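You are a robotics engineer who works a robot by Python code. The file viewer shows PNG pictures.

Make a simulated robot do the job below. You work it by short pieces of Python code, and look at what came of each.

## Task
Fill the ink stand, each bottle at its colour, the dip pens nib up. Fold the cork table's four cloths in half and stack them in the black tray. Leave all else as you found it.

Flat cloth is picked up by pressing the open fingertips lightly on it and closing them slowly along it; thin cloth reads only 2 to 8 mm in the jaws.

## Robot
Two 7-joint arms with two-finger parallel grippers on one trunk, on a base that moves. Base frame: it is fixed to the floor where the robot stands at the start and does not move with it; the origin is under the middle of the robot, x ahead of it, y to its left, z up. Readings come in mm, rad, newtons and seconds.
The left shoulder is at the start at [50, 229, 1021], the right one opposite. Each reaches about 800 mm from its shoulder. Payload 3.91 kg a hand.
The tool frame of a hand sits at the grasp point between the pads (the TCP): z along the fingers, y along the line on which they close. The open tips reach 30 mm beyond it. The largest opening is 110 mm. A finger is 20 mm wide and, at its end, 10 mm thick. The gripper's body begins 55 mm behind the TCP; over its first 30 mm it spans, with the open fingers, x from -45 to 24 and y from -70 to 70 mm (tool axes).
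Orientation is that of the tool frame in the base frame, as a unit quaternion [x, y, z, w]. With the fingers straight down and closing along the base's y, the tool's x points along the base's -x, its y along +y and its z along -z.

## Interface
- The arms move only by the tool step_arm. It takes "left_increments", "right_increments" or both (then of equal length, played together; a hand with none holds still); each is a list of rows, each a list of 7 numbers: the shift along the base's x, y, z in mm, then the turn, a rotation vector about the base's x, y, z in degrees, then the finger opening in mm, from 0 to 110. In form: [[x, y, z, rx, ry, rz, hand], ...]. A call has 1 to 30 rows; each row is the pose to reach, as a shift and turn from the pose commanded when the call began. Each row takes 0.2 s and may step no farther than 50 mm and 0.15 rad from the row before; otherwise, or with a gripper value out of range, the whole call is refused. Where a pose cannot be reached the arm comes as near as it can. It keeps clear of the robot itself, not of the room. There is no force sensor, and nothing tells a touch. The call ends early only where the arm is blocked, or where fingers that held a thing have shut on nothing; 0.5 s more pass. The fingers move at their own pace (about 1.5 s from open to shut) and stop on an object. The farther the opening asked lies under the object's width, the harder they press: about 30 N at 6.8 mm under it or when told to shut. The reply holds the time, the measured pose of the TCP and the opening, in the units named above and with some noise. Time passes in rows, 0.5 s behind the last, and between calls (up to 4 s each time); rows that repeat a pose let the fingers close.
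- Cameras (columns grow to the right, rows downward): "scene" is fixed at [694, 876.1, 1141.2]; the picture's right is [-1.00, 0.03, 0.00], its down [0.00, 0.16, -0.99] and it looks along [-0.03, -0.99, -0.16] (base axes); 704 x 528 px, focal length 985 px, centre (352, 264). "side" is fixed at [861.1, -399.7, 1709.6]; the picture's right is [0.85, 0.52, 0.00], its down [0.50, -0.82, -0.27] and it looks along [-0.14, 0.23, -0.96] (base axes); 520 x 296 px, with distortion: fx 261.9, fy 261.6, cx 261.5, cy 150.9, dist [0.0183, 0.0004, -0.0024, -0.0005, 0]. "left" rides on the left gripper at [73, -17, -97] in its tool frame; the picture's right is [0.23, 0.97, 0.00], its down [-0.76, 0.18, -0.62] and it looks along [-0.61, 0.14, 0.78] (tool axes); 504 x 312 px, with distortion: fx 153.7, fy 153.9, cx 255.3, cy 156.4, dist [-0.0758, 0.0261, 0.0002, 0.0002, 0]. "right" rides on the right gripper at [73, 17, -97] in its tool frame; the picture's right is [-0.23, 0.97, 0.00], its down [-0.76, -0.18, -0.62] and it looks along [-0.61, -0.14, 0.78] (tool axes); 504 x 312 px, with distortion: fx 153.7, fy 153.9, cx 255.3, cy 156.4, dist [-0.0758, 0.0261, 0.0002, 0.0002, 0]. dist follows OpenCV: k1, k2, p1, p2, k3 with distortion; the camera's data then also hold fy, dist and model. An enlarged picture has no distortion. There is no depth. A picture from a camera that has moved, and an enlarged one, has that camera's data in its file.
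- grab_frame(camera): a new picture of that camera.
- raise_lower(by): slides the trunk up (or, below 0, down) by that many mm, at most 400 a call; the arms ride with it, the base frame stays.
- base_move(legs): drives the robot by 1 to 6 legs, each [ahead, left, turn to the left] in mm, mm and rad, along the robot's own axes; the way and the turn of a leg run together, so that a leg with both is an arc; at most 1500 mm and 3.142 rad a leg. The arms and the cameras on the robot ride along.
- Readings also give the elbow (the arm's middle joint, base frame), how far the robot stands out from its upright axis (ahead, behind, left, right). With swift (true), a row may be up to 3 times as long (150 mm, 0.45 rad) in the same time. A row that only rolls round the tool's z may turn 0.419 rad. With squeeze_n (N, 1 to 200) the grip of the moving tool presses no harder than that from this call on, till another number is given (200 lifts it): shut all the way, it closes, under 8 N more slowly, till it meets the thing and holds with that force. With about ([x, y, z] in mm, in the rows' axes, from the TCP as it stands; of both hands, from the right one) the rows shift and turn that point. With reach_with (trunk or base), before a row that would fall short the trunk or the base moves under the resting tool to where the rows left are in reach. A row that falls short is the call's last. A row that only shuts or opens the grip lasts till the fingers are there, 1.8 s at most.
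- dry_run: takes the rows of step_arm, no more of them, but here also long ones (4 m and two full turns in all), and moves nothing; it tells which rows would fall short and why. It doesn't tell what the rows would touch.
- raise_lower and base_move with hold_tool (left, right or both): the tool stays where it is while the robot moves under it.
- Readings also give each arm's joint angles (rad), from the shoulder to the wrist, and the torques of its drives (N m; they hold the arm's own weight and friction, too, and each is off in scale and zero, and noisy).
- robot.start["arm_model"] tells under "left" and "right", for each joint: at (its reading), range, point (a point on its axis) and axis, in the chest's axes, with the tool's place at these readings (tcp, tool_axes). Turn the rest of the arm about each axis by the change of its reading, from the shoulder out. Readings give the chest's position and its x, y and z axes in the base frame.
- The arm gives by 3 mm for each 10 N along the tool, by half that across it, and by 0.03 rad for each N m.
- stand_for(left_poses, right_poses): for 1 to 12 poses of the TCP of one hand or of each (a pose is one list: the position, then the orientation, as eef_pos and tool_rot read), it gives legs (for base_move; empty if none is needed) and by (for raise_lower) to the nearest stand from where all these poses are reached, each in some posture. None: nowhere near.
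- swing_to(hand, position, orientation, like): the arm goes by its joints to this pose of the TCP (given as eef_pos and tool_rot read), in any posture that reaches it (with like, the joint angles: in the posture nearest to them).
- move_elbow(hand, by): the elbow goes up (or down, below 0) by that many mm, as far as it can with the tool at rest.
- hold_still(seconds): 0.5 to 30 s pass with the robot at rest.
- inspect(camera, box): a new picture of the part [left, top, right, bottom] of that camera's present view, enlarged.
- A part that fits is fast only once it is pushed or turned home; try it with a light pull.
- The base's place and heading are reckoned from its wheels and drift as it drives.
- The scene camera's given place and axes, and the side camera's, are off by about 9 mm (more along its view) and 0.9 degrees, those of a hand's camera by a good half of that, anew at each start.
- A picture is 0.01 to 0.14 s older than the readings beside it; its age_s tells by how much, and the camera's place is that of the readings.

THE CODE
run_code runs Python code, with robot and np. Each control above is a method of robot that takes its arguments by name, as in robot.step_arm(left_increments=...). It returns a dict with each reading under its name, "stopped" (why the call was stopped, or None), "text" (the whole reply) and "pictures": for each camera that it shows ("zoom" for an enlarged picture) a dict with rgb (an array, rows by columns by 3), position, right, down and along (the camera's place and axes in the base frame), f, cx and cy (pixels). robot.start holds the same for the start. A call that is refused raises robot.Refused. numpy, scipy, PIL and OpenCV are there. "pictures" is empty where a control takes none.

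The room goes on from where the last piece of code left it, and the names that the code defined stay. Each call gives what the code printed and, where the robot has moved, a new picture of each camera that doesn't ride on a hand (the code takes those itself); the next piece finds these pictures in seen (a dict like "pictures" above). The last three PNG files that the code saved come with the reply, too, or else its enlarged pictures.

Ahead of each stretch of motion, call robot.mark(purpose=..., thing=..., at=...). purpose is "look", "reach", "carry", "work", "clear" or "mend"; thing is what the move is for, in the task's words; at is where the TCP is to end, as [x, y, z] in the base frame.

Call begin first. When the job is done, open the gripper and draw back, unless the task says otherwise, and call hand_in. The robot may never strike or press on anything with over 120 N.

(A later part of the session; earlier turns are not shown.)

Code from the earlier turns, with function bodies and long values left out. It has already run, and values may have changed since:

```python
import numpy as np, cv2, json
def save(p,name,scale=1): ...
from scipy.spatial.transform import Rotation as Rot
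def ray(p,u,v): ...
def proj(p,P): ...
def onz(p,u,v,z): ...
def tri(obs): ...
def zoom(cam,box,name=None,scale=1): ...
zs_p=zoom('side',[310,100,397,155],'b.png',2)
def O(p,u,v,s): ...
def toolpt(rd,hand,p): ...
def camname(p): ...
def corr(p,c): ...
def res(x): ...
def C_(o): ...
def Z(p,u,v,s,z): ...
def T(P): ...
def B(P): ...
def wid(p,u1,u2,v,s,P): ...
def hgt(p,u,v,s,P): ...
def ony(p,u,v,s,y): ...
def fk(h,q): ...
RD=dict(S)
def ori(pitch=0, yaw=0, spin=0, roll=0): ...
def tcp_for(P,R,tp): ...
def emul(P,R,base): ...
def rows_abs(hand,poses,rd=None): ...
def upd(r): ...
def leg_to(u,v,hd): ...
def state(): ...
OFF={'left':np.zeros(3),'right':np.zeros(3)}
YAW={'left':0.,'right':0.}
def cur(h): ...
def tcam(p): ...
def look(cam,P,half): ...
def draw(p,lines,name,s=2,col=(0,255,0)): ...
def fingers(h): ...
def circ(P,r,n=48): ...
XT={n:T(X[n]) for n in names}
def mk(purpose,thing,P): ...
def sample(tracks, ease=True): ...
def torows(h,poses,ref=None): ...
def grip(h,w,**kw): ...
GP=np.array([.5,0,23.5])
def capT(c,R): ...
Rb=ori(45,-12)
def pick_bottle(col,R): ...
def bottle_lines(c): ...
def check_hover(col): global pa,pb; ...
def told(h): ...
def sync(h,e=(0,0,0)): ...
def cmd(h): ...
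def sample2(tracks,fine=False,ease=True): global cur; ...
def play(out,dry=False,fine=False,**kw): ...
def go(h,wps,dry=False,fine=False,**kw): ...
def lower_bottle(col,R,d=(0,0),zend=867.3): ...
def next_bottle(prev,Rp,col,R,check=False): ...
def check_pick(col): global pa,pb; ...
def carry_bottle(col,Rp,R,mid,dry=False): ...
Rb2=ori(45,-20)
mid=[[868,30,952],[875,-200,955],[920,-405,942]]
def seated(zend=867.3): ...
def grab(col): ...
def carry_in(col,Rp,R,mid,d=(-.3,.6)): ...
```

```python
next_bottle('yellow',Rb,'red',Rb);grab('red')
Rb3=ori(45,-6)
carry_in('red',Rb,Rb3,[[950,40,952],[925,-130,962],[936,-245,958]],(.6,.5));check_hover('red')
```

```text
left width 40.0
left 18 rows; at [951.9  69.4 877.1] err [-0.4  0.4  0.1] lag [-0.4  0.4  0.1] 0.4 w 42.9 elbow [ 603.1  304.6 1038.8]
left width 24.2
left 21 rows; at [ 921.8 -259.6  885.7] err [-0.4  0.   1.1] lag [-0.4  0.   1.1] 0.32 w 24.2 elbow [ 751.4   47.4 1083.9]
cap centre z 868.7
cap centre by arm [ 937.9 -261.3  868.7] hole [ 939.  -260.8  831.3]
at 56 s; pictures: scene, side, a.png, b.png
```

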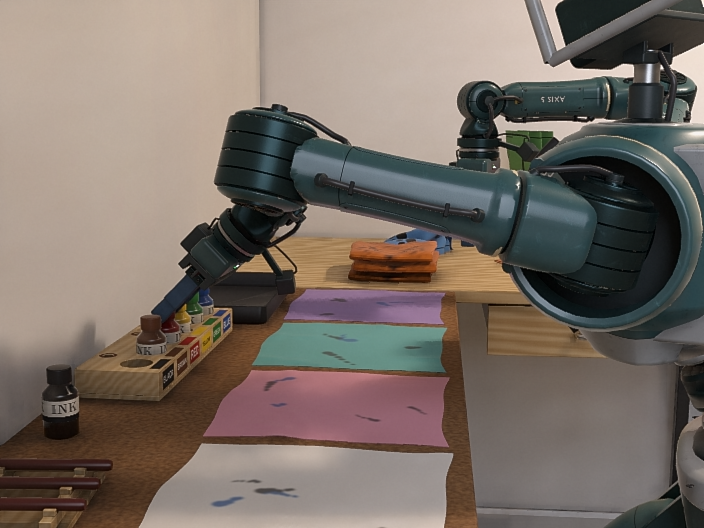

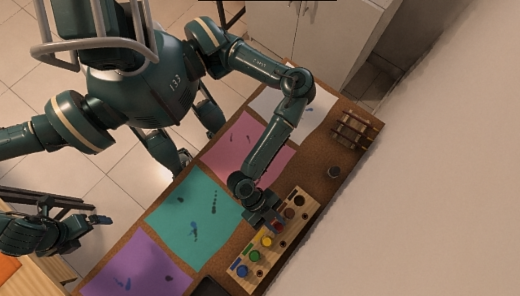

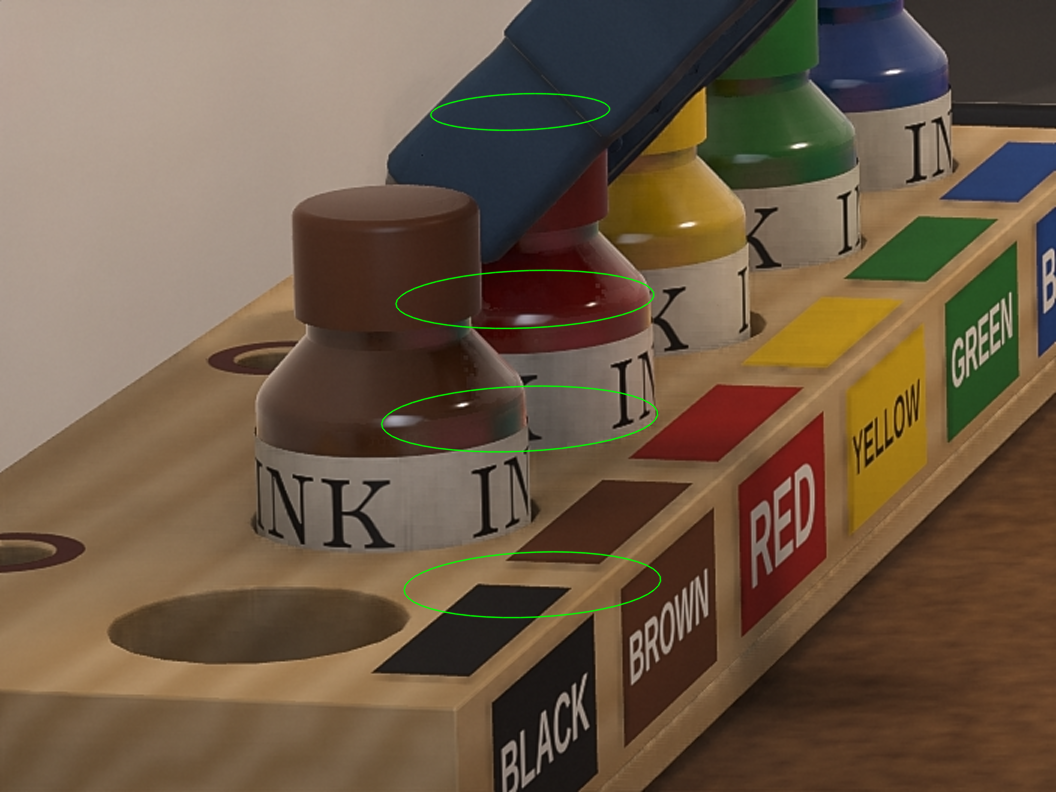

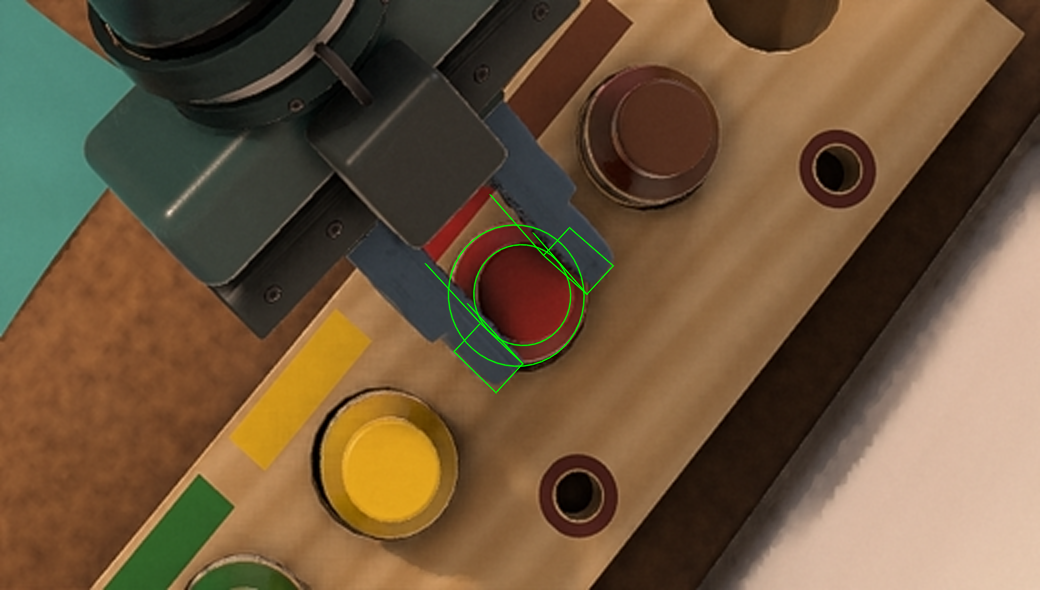

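```python
next_bottle('red',Rb3,'black',Rb);grab('black')
carry_in('black',Rb,Rb,[[968,-45,932],[948,-128,938]],(.2,.5))
P,R=cur('left');c=P+R.apply(GP)
pa=look('scene',c-[0,0,25],52);draw(pa,bottle_lines(c)+[circ(XT['h_black'],19.4)],'a.png',1.5)
pp=look('side',[950,180,816],75)
pens={}
for i,(n,tip) in enumerate(zip(['pen1_end','pen2_end','pen3_end'],[(682,546),(742,446),(804,345)])):
    be=T(Z(zs_p,*[(611,501),(671,404),(733,301)][i],2,815.8));b=XT[n];d=(be-b)/np.linalg.norm(be-b)
    pens[i+1]=(b,d);print(i+1,b,d*100,np.degrees(np.arctan2(d[1],d[0])),np.linalg.norm(be-b))
draw(pp,[np.array([b,b+151*d]) for b,d in pens.values()]+[circ(b+78*d,10) for b,d in pens.values()],'b.png',2)
pw=look('scene',[1030,-300,850],120);draw(pw,[np.array([[u,-100,796],[u,-800,796]]) for u in(1027,)]+[np.array([[u,-1400,796],[u,-1400,1200]]) for u in(1030,1040,1050)],'c.png',1.5)
```

```text
left width 40.0
left 15 rows; at [961.8   5.5 877.3] err [-0.   0.3  0.3] lag [-0.   0.3  0.3] 0.23 w 43.2 elbow [ 649.2  270.4 1052. ]
left width 24.2
left 15 rows; at [ 926.6 -145.3  885.8] err [-0.5  0.4  1.2] lag [-0.5  0.4  1.2] 0.23 w 24.2 elbow [ 721.8  168.9 1078.9]
cap centre z 868.8
1 [881.2 132.7 815.8] [99.5  9.7 -0. ] 5.545940079527455 124.4402759677117
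2 [877.8 175.3 815.8] [99.6  8.7 -0. ] 4.9765652504889255 125.01307930209144
3 [874.7 219.  815.7] [99.6  9.4  0.1] 5.408882284715986 124.87486265331417
at 64 s; pictures: scene, side, a.png, b.png, c.png
```

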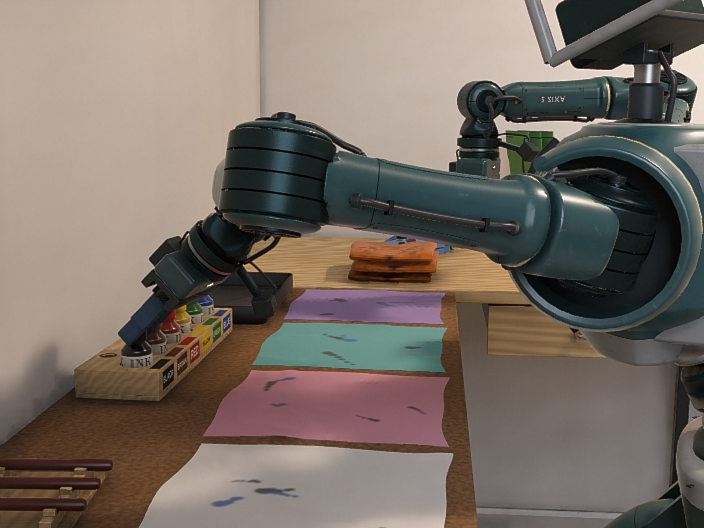

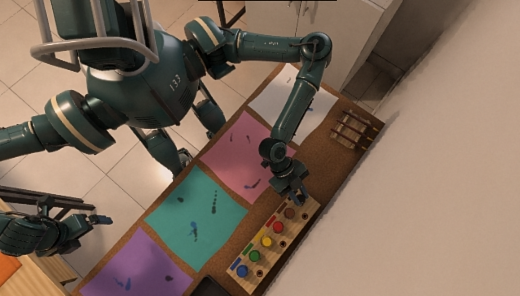

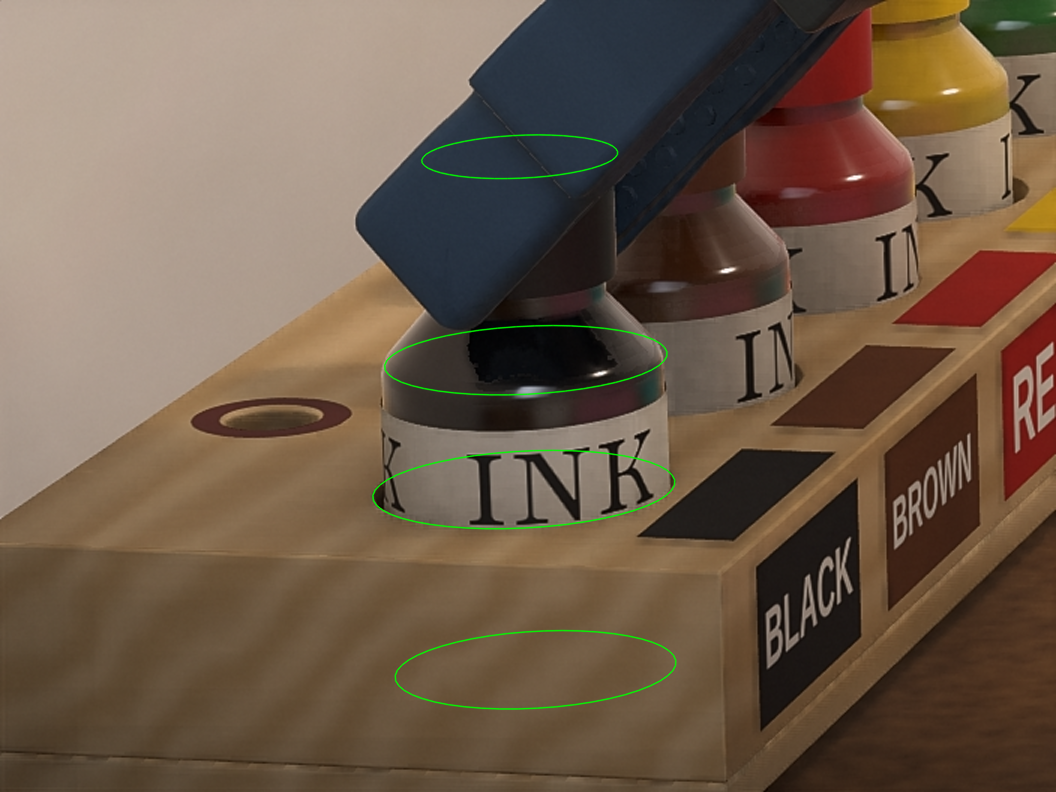

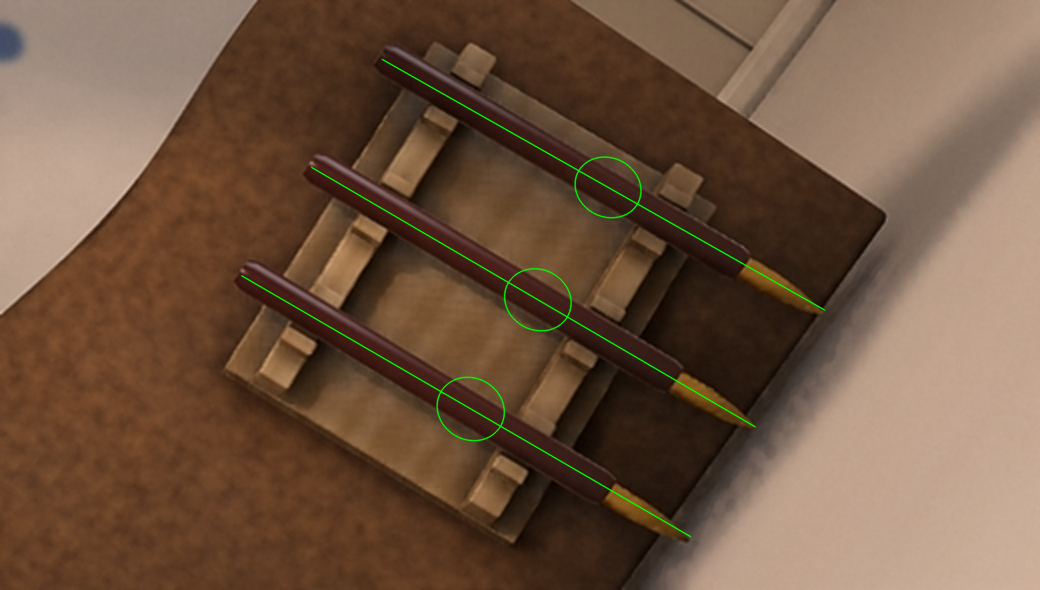

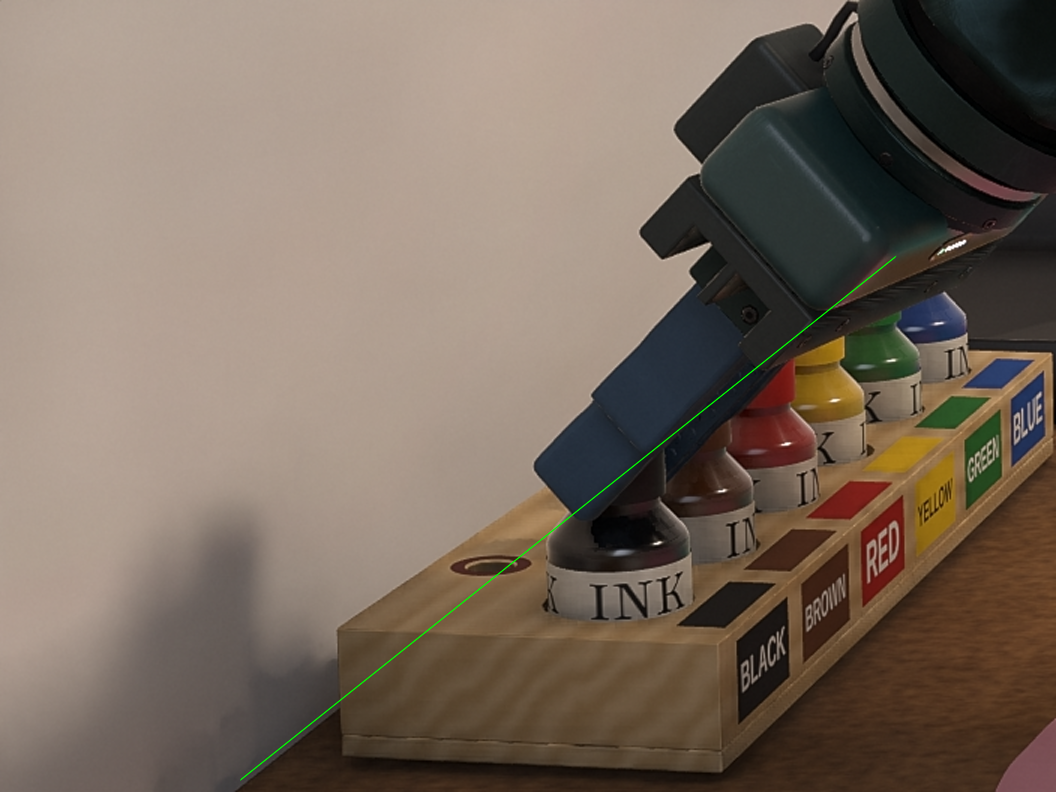

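```python
def Zt(p,u,v,s,z): return onz(p,(u+.5)/s-.5,(v+.5)/s-.5,z)
print('baseboard foot',Zt(pp,722,97,2,0),Zt(pp,795,0,2,0),'wall line',[Zt(pp,750,117,2,z) for z in(60,100)],Zt(pp,835,0,2,80))
P,R=cur('left');cam=P+R.apply([73,-17,-97])
def box(P,R,lo,hi):
    c=np.array([[x,y,z] for x in(lo[0],hi[0]) for y in(lo[1],hi[1]) for z in(lo[2],hi[2])])
    return [P+R.apply(c[[i,j]]) for i in range(8) for j in range(i) if bin(i^j).count('1')==1]
pa=look('scene',cam+[0,0,50],110);draw(pa,box(P,R,(60,-35,-125),(100,0,-85))+box(P,R,(-24,-70,-85),(24,70,-55)),'a.png',1.5)
pb=look('side',cam+[20,0,0],110);draw(pb,box(P,R,(60,-35,-125),(100,0,-85))+box(P,R,(-45,-45,-235),(45,45,-145)),'b.png',2)
```

```text
baseboard foot [1020.9  792.2   -0. ] [1021.3  872.9    0. ] wall line [array([1035.6,  753.4,   60. ]), array([1032.4,  728. ,  100. ])] [1033.4  832.4   80. ]
at 64 s; pictures: a.png, b.png
```

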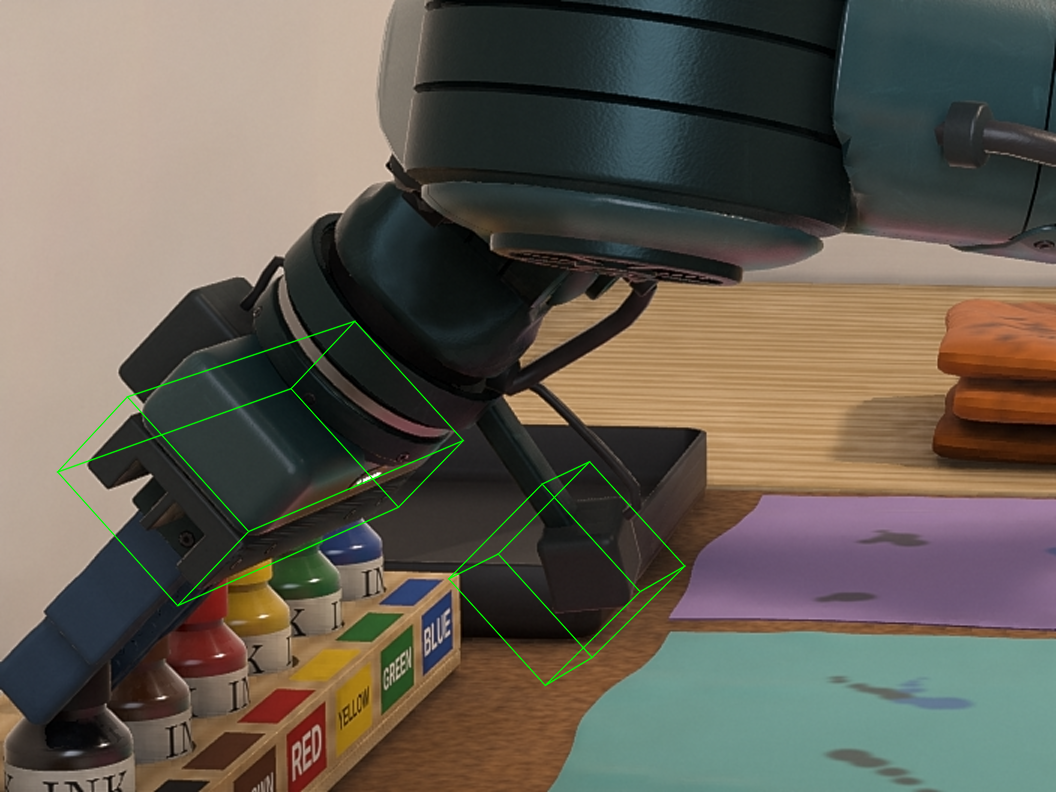

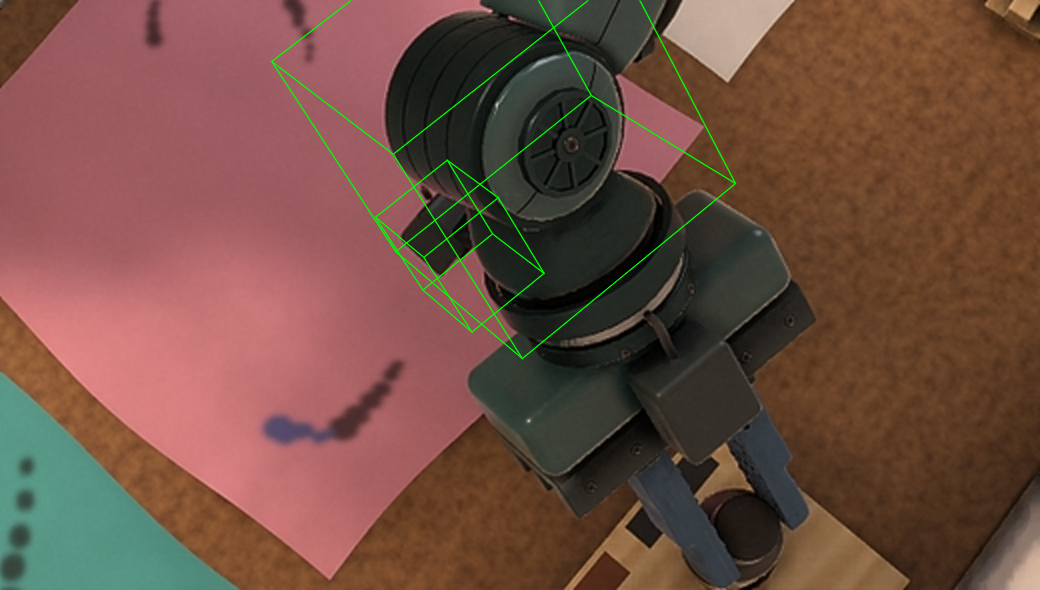

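```python
PP=np.array([0,0,23.5]);GL=78.5
Rpick=ori(-4,5.3)
def penT(c,R): return tcp_for(c,R,PP)
def pen_g(i): return pens[i][0]+GL*pens[i][1]
hh=XT['h_black']*[1,1,0];g=pen_g(1)
wps=[(capT(hh+[-8,0,897],Rb),Rb,40,20),(penT([925,-20,925],ori(22,-4)),ori(22,-4),30),(penT(g+[-8,-8,62],Rpick),Rpick,26),(penT(g+[-1,0,24],Rpick),Rpick,26,18)]
def carry_pen_wps(i,s,yaw):
    g=pen_g(i);Ri=ori(86,yaw);so=XT[s]*[1,1,0];zt=831.4+GL
    R1=ori(18,3);R2=ori(62,yaw/2)
    return [(penT(g+[-4,-.4,14],Rpick),Rpick,0,10),(penT(g+[-28,-25,85],R1),R1,0,30),(penT([915,(g[1]+so[1])/2-10,975],R2),R2,0),(penT(so+[-14,14,975],Ri),Ri,0),(penT(so+[0,0,zt+42],Ri),Ri,0,22),(penT(so+[0,0,zt+9],Ri),Ri,0,12)],Ri
go('left',wps+[(penT(g,Rpick),Rpick,26)]+carry_pen_wps(1,'p3',-8)[0],dry=True)
mk('clear','black ink bottle',wps[0][0]);grip('left',40)
mk('reach','dip pen',penT(g,Rpick));go('left',wps)
pa=look('scene',g,50);draw(pa,fingers('left'),'a.png',1.5)
pb=look('side',g+[0,0,60],110);draw(pb,fingers('left'),'b.png',2);state()
```

```text
38 rows: every row is in reach
left width 40.3
left 14 rows; at [959.8 140.7 863.8] err [-0.2  0.3  0.5] lag [-0.2  0.3  0.5] 0.57 w 26.3 elbow [ 686.9  230.4 1062.1]
t 68.2 base [ 337.7 -167.3] -15.9 chest z 1021.0
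left tcp [958.6 141.  864.8] yaw,-pitch,roll [5.2 4.5 0.3] w 26.3 elbow [ 686.9  230.4 1062.1] q [1.83, 1.0, -1.91, 1.12, -1.37, 1.6, -2.68]
right tcp [ 525.4 -611.4  947.5] yaw,-pitch,roll [-15.9   0.4   0.4] w 110.0 elbow [ 232.3 -676.5 1139.9] q [0.28, 1.97, -0.06, 2.19, -1.12, 1.53, -2.59]
at 68 s; pictures: scene, side, a.png, b.png
```

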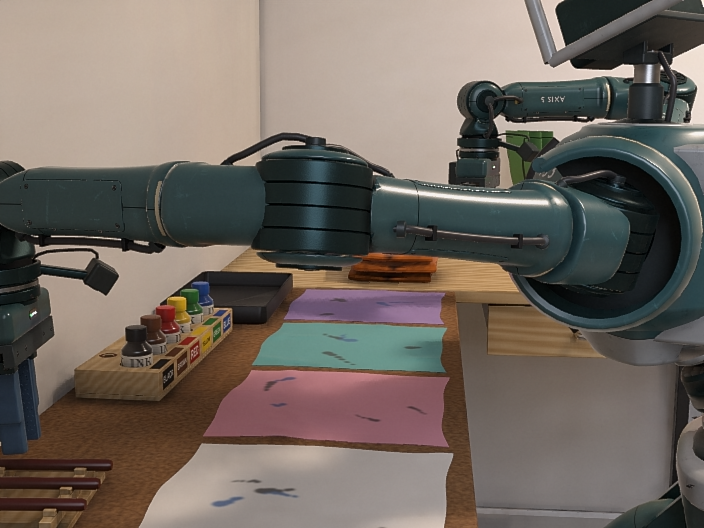

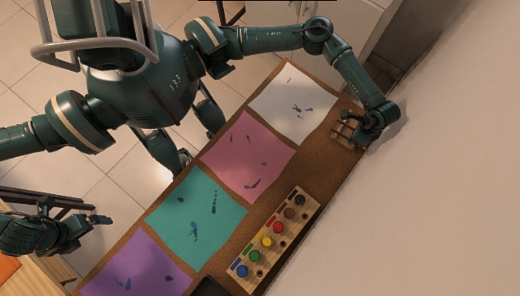

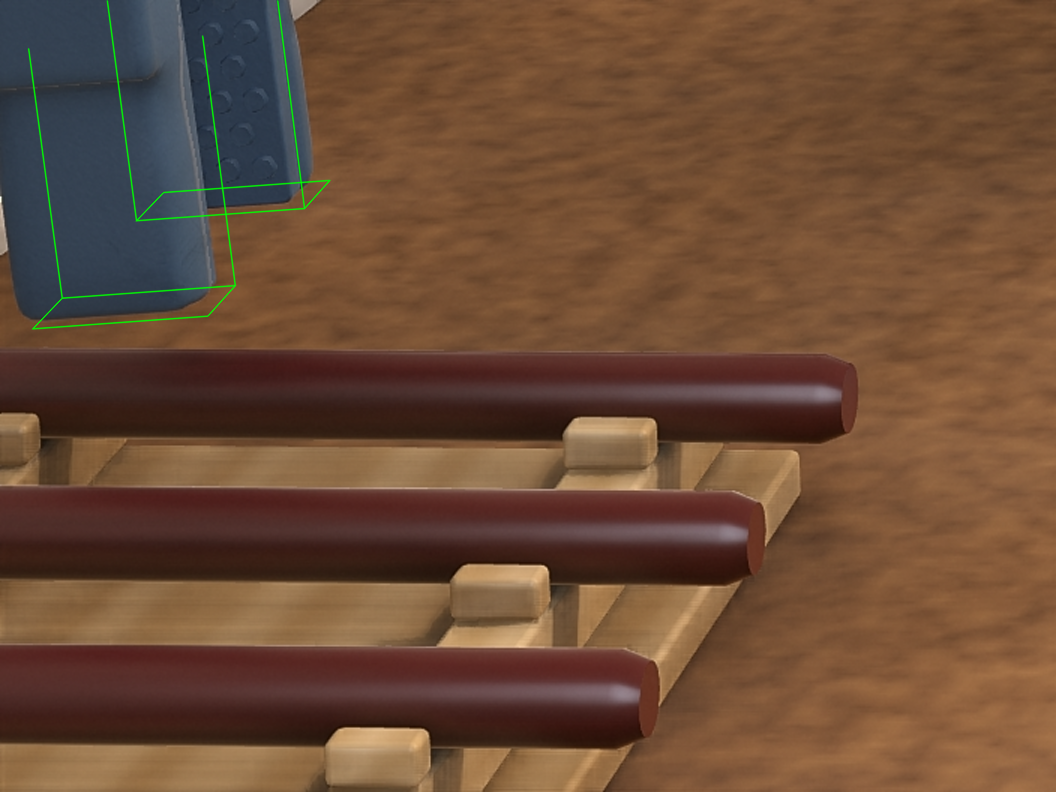

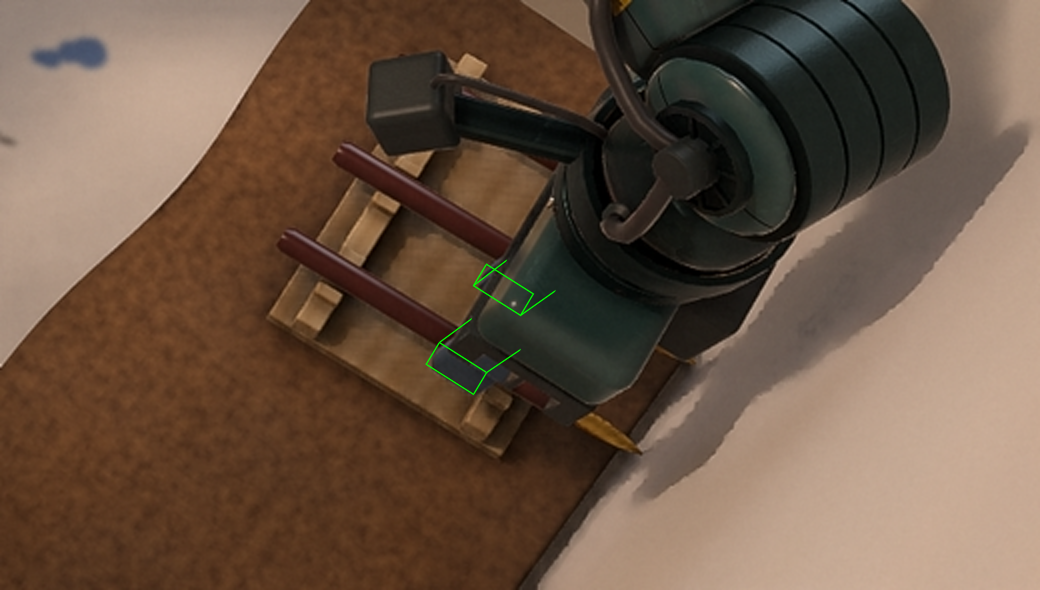

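```python
DP=np.array([2.,0,.8])
go('left',[(penT(g-DP,Rpick),Rpick,24,10)]);grip('left',0,squeeze_n=18)
assert 6<RD['left_width']<12
wps,Ri=carry_pen_wps(1,'p3',-8)
wps[0]=(wps[0][0]-DP,)+wps[0][1:]
mk('carry','dip pen',wps[-1][0]-[0,0,24]);go('left',wps)
def pen_lines(extra=(0,0,0)):
    P,R=cur('left');c=P+R.apply(PP)+extra;ax=R.apply(Rpick.inv().apply([np.cos(np.radians(5.3)),np.sin(np.radians(5.3)),0]))
    return c,ax,[circ(c-ax*GL,3.8),circ(c-ax*(GL-4),5),circ(c+ax*(124.7-GL),4),np.array([c-ax*GL,c+ax*(151-GL)])]
def check_pen(s):
    global pa,pb
    c,ax,L=pen_lines();print('grip point',c,'butt',c-ax*GL,'socket',XT[s])
    pa=look('scene',c-[0,0,5],85);draw(pa,L+[circ(XT[s],6.75)],'a.png',1.5)
    pb=look('side',c,40);draw(pb,L[2:]+[circ(XT[s],6.75)]+fingers('left'),'b.png',2)
    global pl
    pl=robot.grab_frame(camera='left')['pictures']['left'];save(pl,'c.png',2)
check_pen('p3')
```

```text
left 4 rows; at [958.9 141.1 838.8] err [-0.1  0.7  0.3] lag [-0.1  0.7  0.3] 0.48 w 23.1 elbow [ 686.7  231.5 1052.9]
left width 9.4
left 25 rows; at [ 955.4 -399.9  920.8] err [-0.1 -0.   0.3] lag [-0.1 -0.   0.3] 0.25 w 9.4 elbow [ 717.4 -108.1 1069.1]
grip point [ 978.6 -403.2  919.1] butt [ 978.2 -403.2  840.6] socket [ 978.7 -403.1  831.5]
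at 76 s; pictures: scene, side, a.png, b.png, c.png
```

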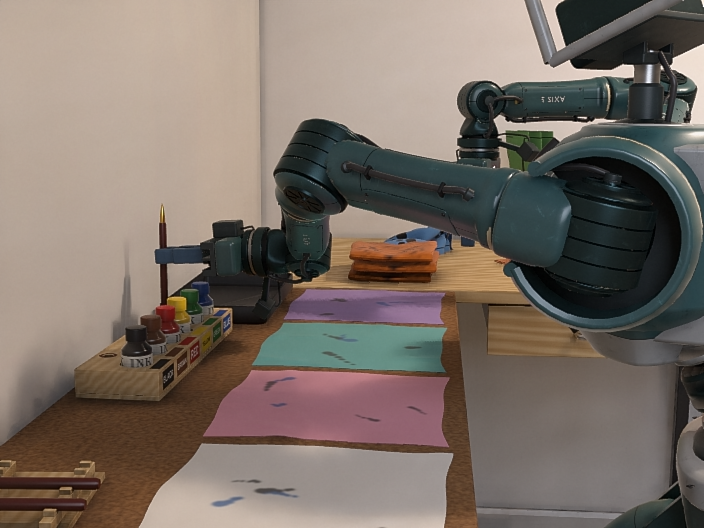

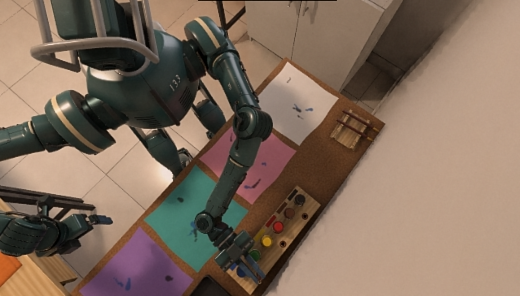

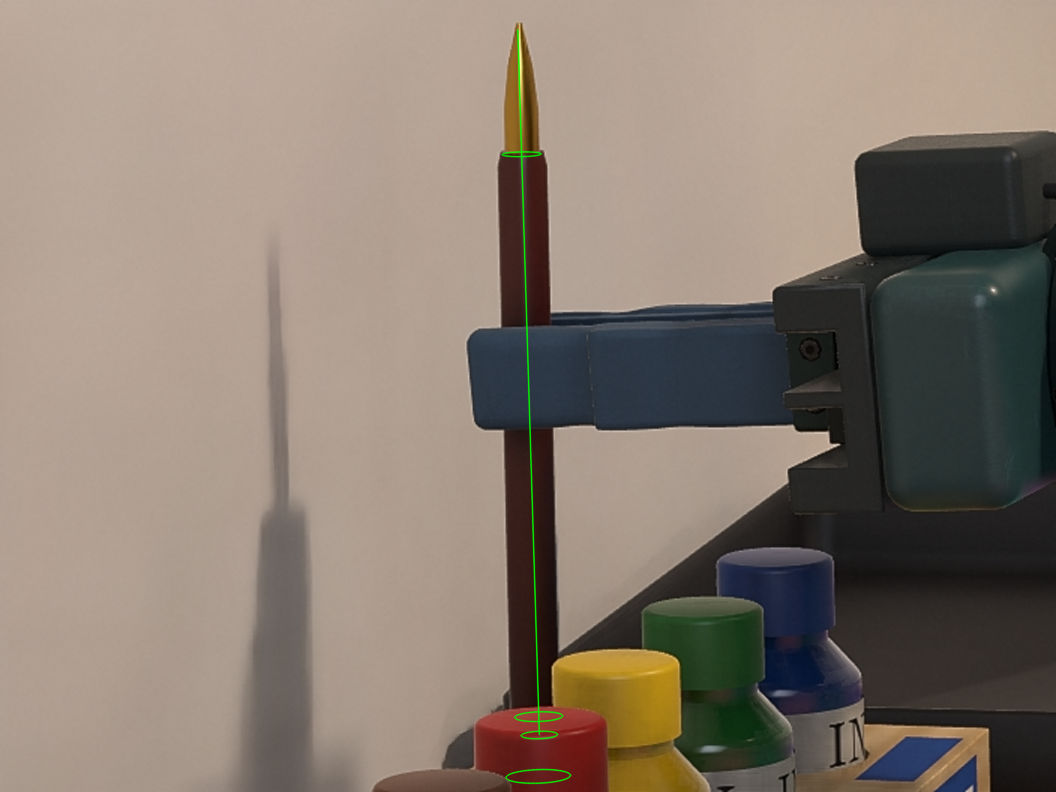

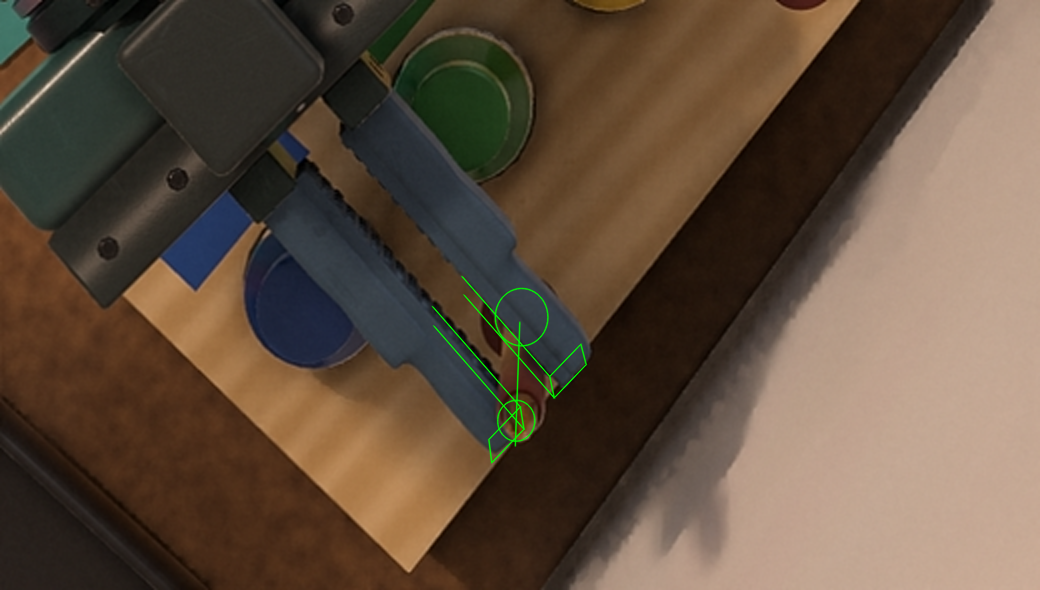

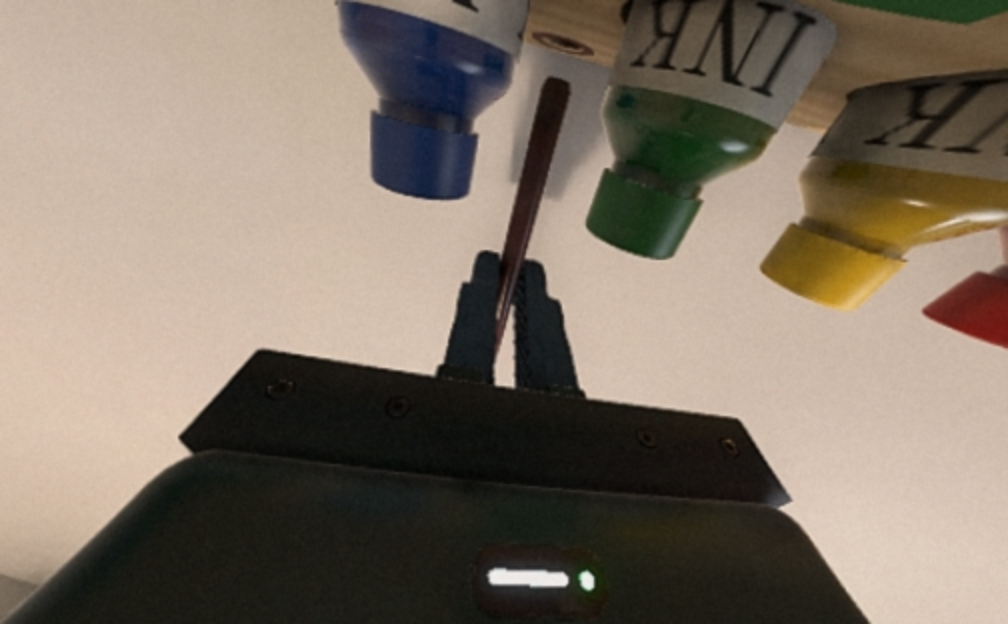

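```python
def hcam(p,h):
    q=dict(p);Y=Rot.from_euler('z',YAW[h],degrees=True);P=told(h)[0]
    q['position']=P+Y.apply(T(p['position'])-P)+OFF[h]
    for k in('right','down','along'): q[k]=Y.apply(T(p[k]))
    return q
def pen_zoom(s):
    global pl
    c,ax,L=pen_lines()
    pl=hcam(zoom('left',[232,0,328,60]),'left');draw(pl,L[:2]+L[3:]+[circ(XT[s],6.75),np.array([XT[s],XT[s]+[0,0,30]])],'a.png',2)
    P,R=cur('left');pc=look('scene',P+R.apply([73,-17,-97]),60);draw(pc,[circ(np.r_[(P+R.apply([90,-17,-110]))[:2],796],15)],'b.png',1.2)
pen_zoom('p3')
```

```text
at 76 s; pictures: a.png, b.png
```

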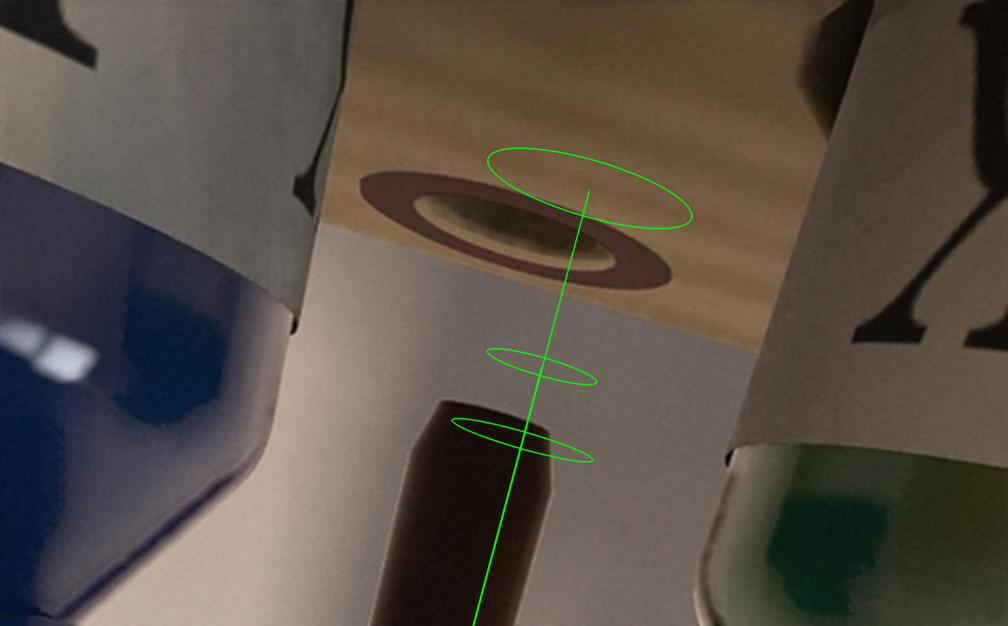

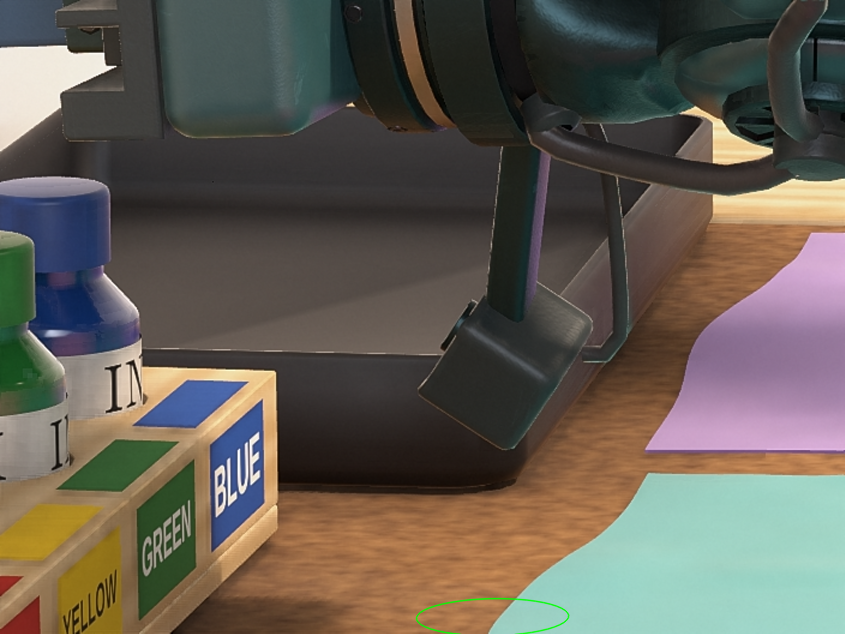

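```python
def insert_pen(s,Ri,d,depth=16):
    # d: shift wanted in u,v from the present pose
    P,R=cmd('left');c=P+R.apply(PP);c2=c+[d[0],d[1],0];zt=831.4+GL
    f=lambda z:penT(np.r_[c2[:2],z],R)
    mk('carry','dip pen',f(zt-depth))
    go('left',[(f(zt+5),R,0,2.5),(f(zt-4),R,0,4),(f(zt-depth),R,0,6)])
insert_pen('p3',Ri,(-.4,-1.9));check_pen('p3')
pl=hcam(zoom('left',[212,0,348,85]),'left');save(pl,'c.png',2)
```

```text
left 8 rows; at [ 954.6 -401.9  895.6] err [-0.5 -0.1  0.1] lag [-0.5 -0.1  0.1] 0.25 w 9.4 elbow [ 716.  -114.6 1052.1]
grip point [ 977.8 -405.2  893.9] butt [ 977.4 -405.2  815.4] socket [ 978.7 -403.1  831.5]
at 78 s; pictures: scene, side, a.png, b.png, c.png
```

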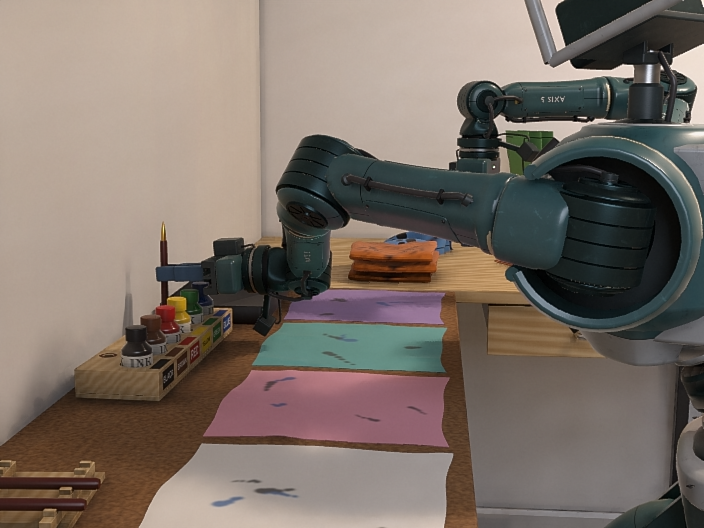

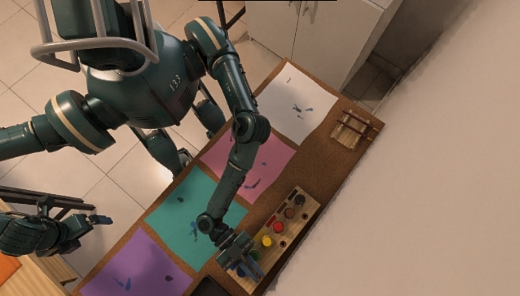

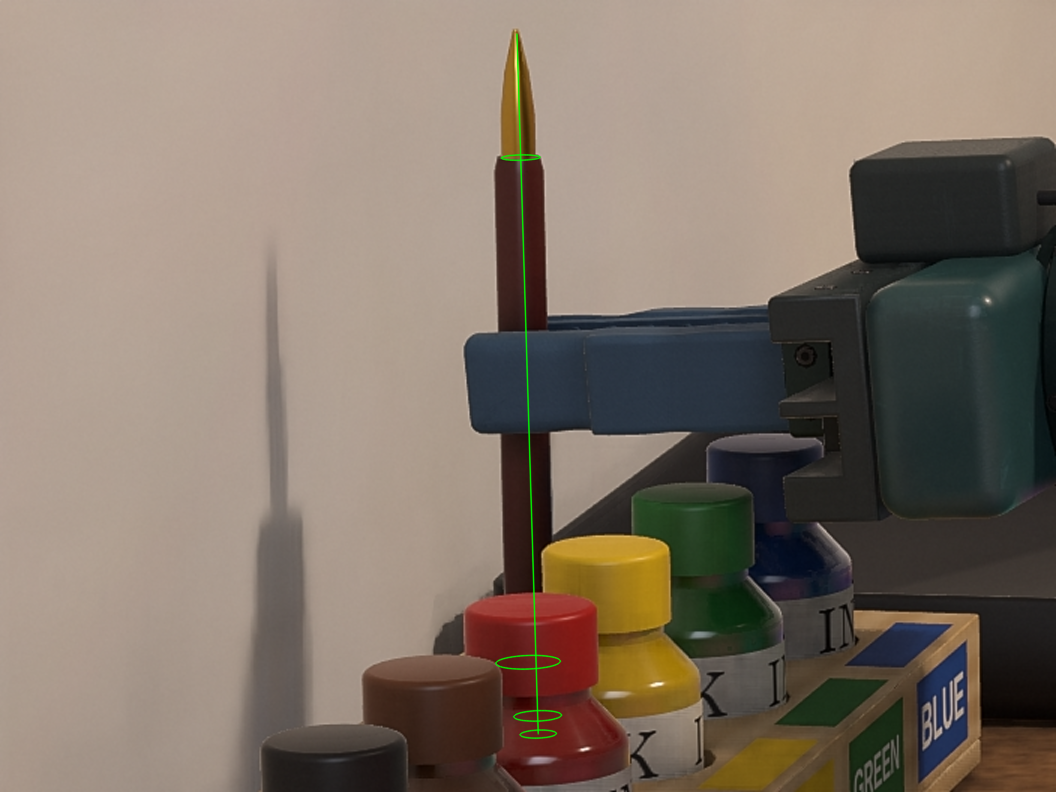

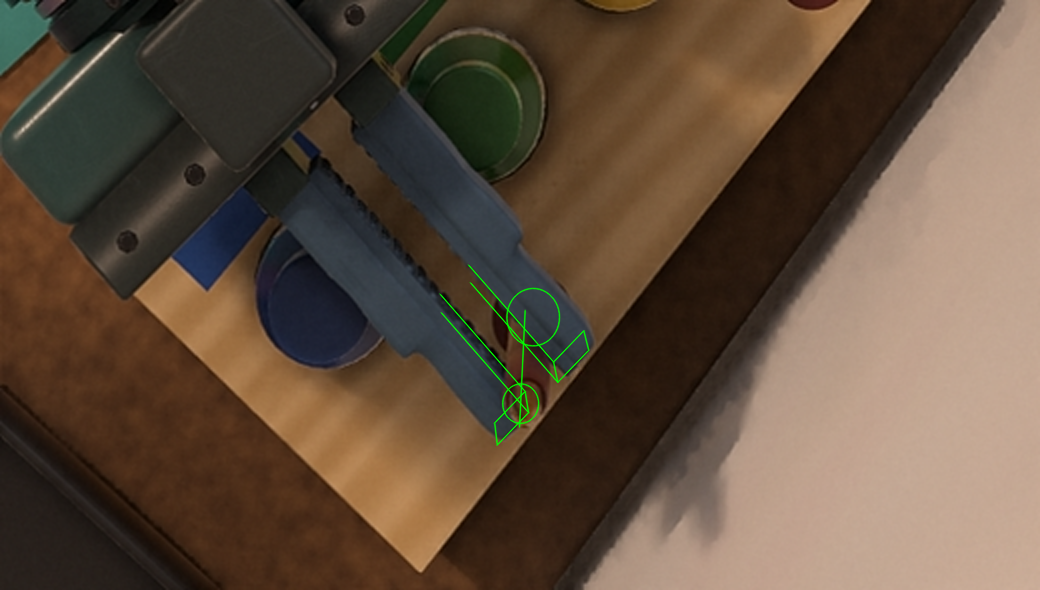

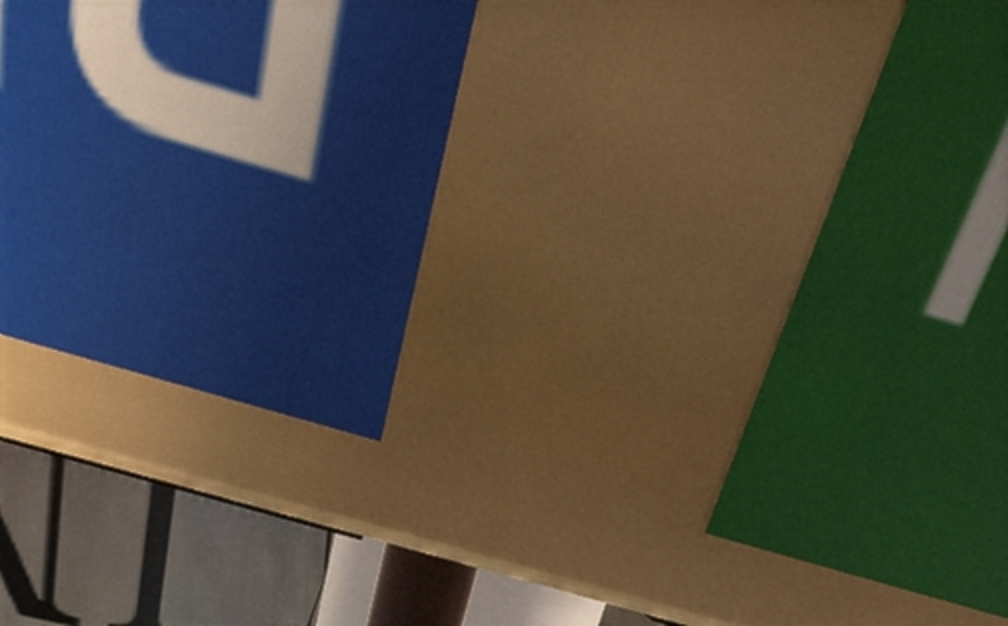

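```python
def leave_pen(i):
    P,R=cmd('left');c=P+R.apply(PP);g=pen_g(i)-DP;R2=ori(50,0)
    return [(penT(c-R.apply([0,0,32])+[0,0,12],R),R,32,20),(penT([905,(c[1]+g[1])/2-30,950],R2),R2,28),(penT(g+[-10,-12,62],Rpick),Rpick,26),(penT(g+[-1,0,24],Rpick),Rpick,26,18),(penT(g,Rpick),Rpick,24,10)]
def fetch_pen(i,s,yaw,d):
    w1=leave_pen(i);w2,Ri=carry_pen_wps(i,s,yaw);w2[0]=(w2[0][0]-DP,)+w2[0][1:]
    for k in(-1,-2): w2[k]=(w2[k][0]+[d[0],d[1],0],)+w2[k][1:]
    r=go('left',w1+w2,dry=True);assert 'every row' in r['text']
    mk('clear','dip pen',w1[0][0]);grip('left',32)
    mk('reach','dip pen',w1[-1][0]);go('left',w1);grip('left',0,squeeze_n=18);assert 6<RD['left_width']<12
    mk('carry','dip pen',w2[-1][0]-[0,0,24]);go('left',w2);return Ri
Ri=fetch_pen(2,'p2',-8,(-.3,-1.8));check_pen('p2')
c,ax,L=pen_lines();pl=hcam(zoom('left',[232,0,328,60]),'left');draw(pl,[np.array([XT['p2'],XT['p2']+[0,0,30]])],'c.png',2)
```

```text
47 rows: every row is in reach
left width 32.5
left 25 rows; at [955.7 182.8 838.6] err [0.  0.5 0.1] lag [0.  0.5 0.1] 0.49 w 23.4 elbow [ 676.4  241.2 1064. ]
left width 9.4
left 24 rows; at [ 959.4 -289.2  921.5] err [-0.2  0.6  1. ] lag [-0.2  0.6  1. ] 0.58 w 9.4 elbow [ 744.5   -8.7 1098. ]
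grip point [ 982.6 -292.5  919.6] butt [ 981.8 -292.5  841.1] socket [ 983.2 -291.3  831.5]
at 91 s; pictures: scene, side, a.png, b.png, c.png
```

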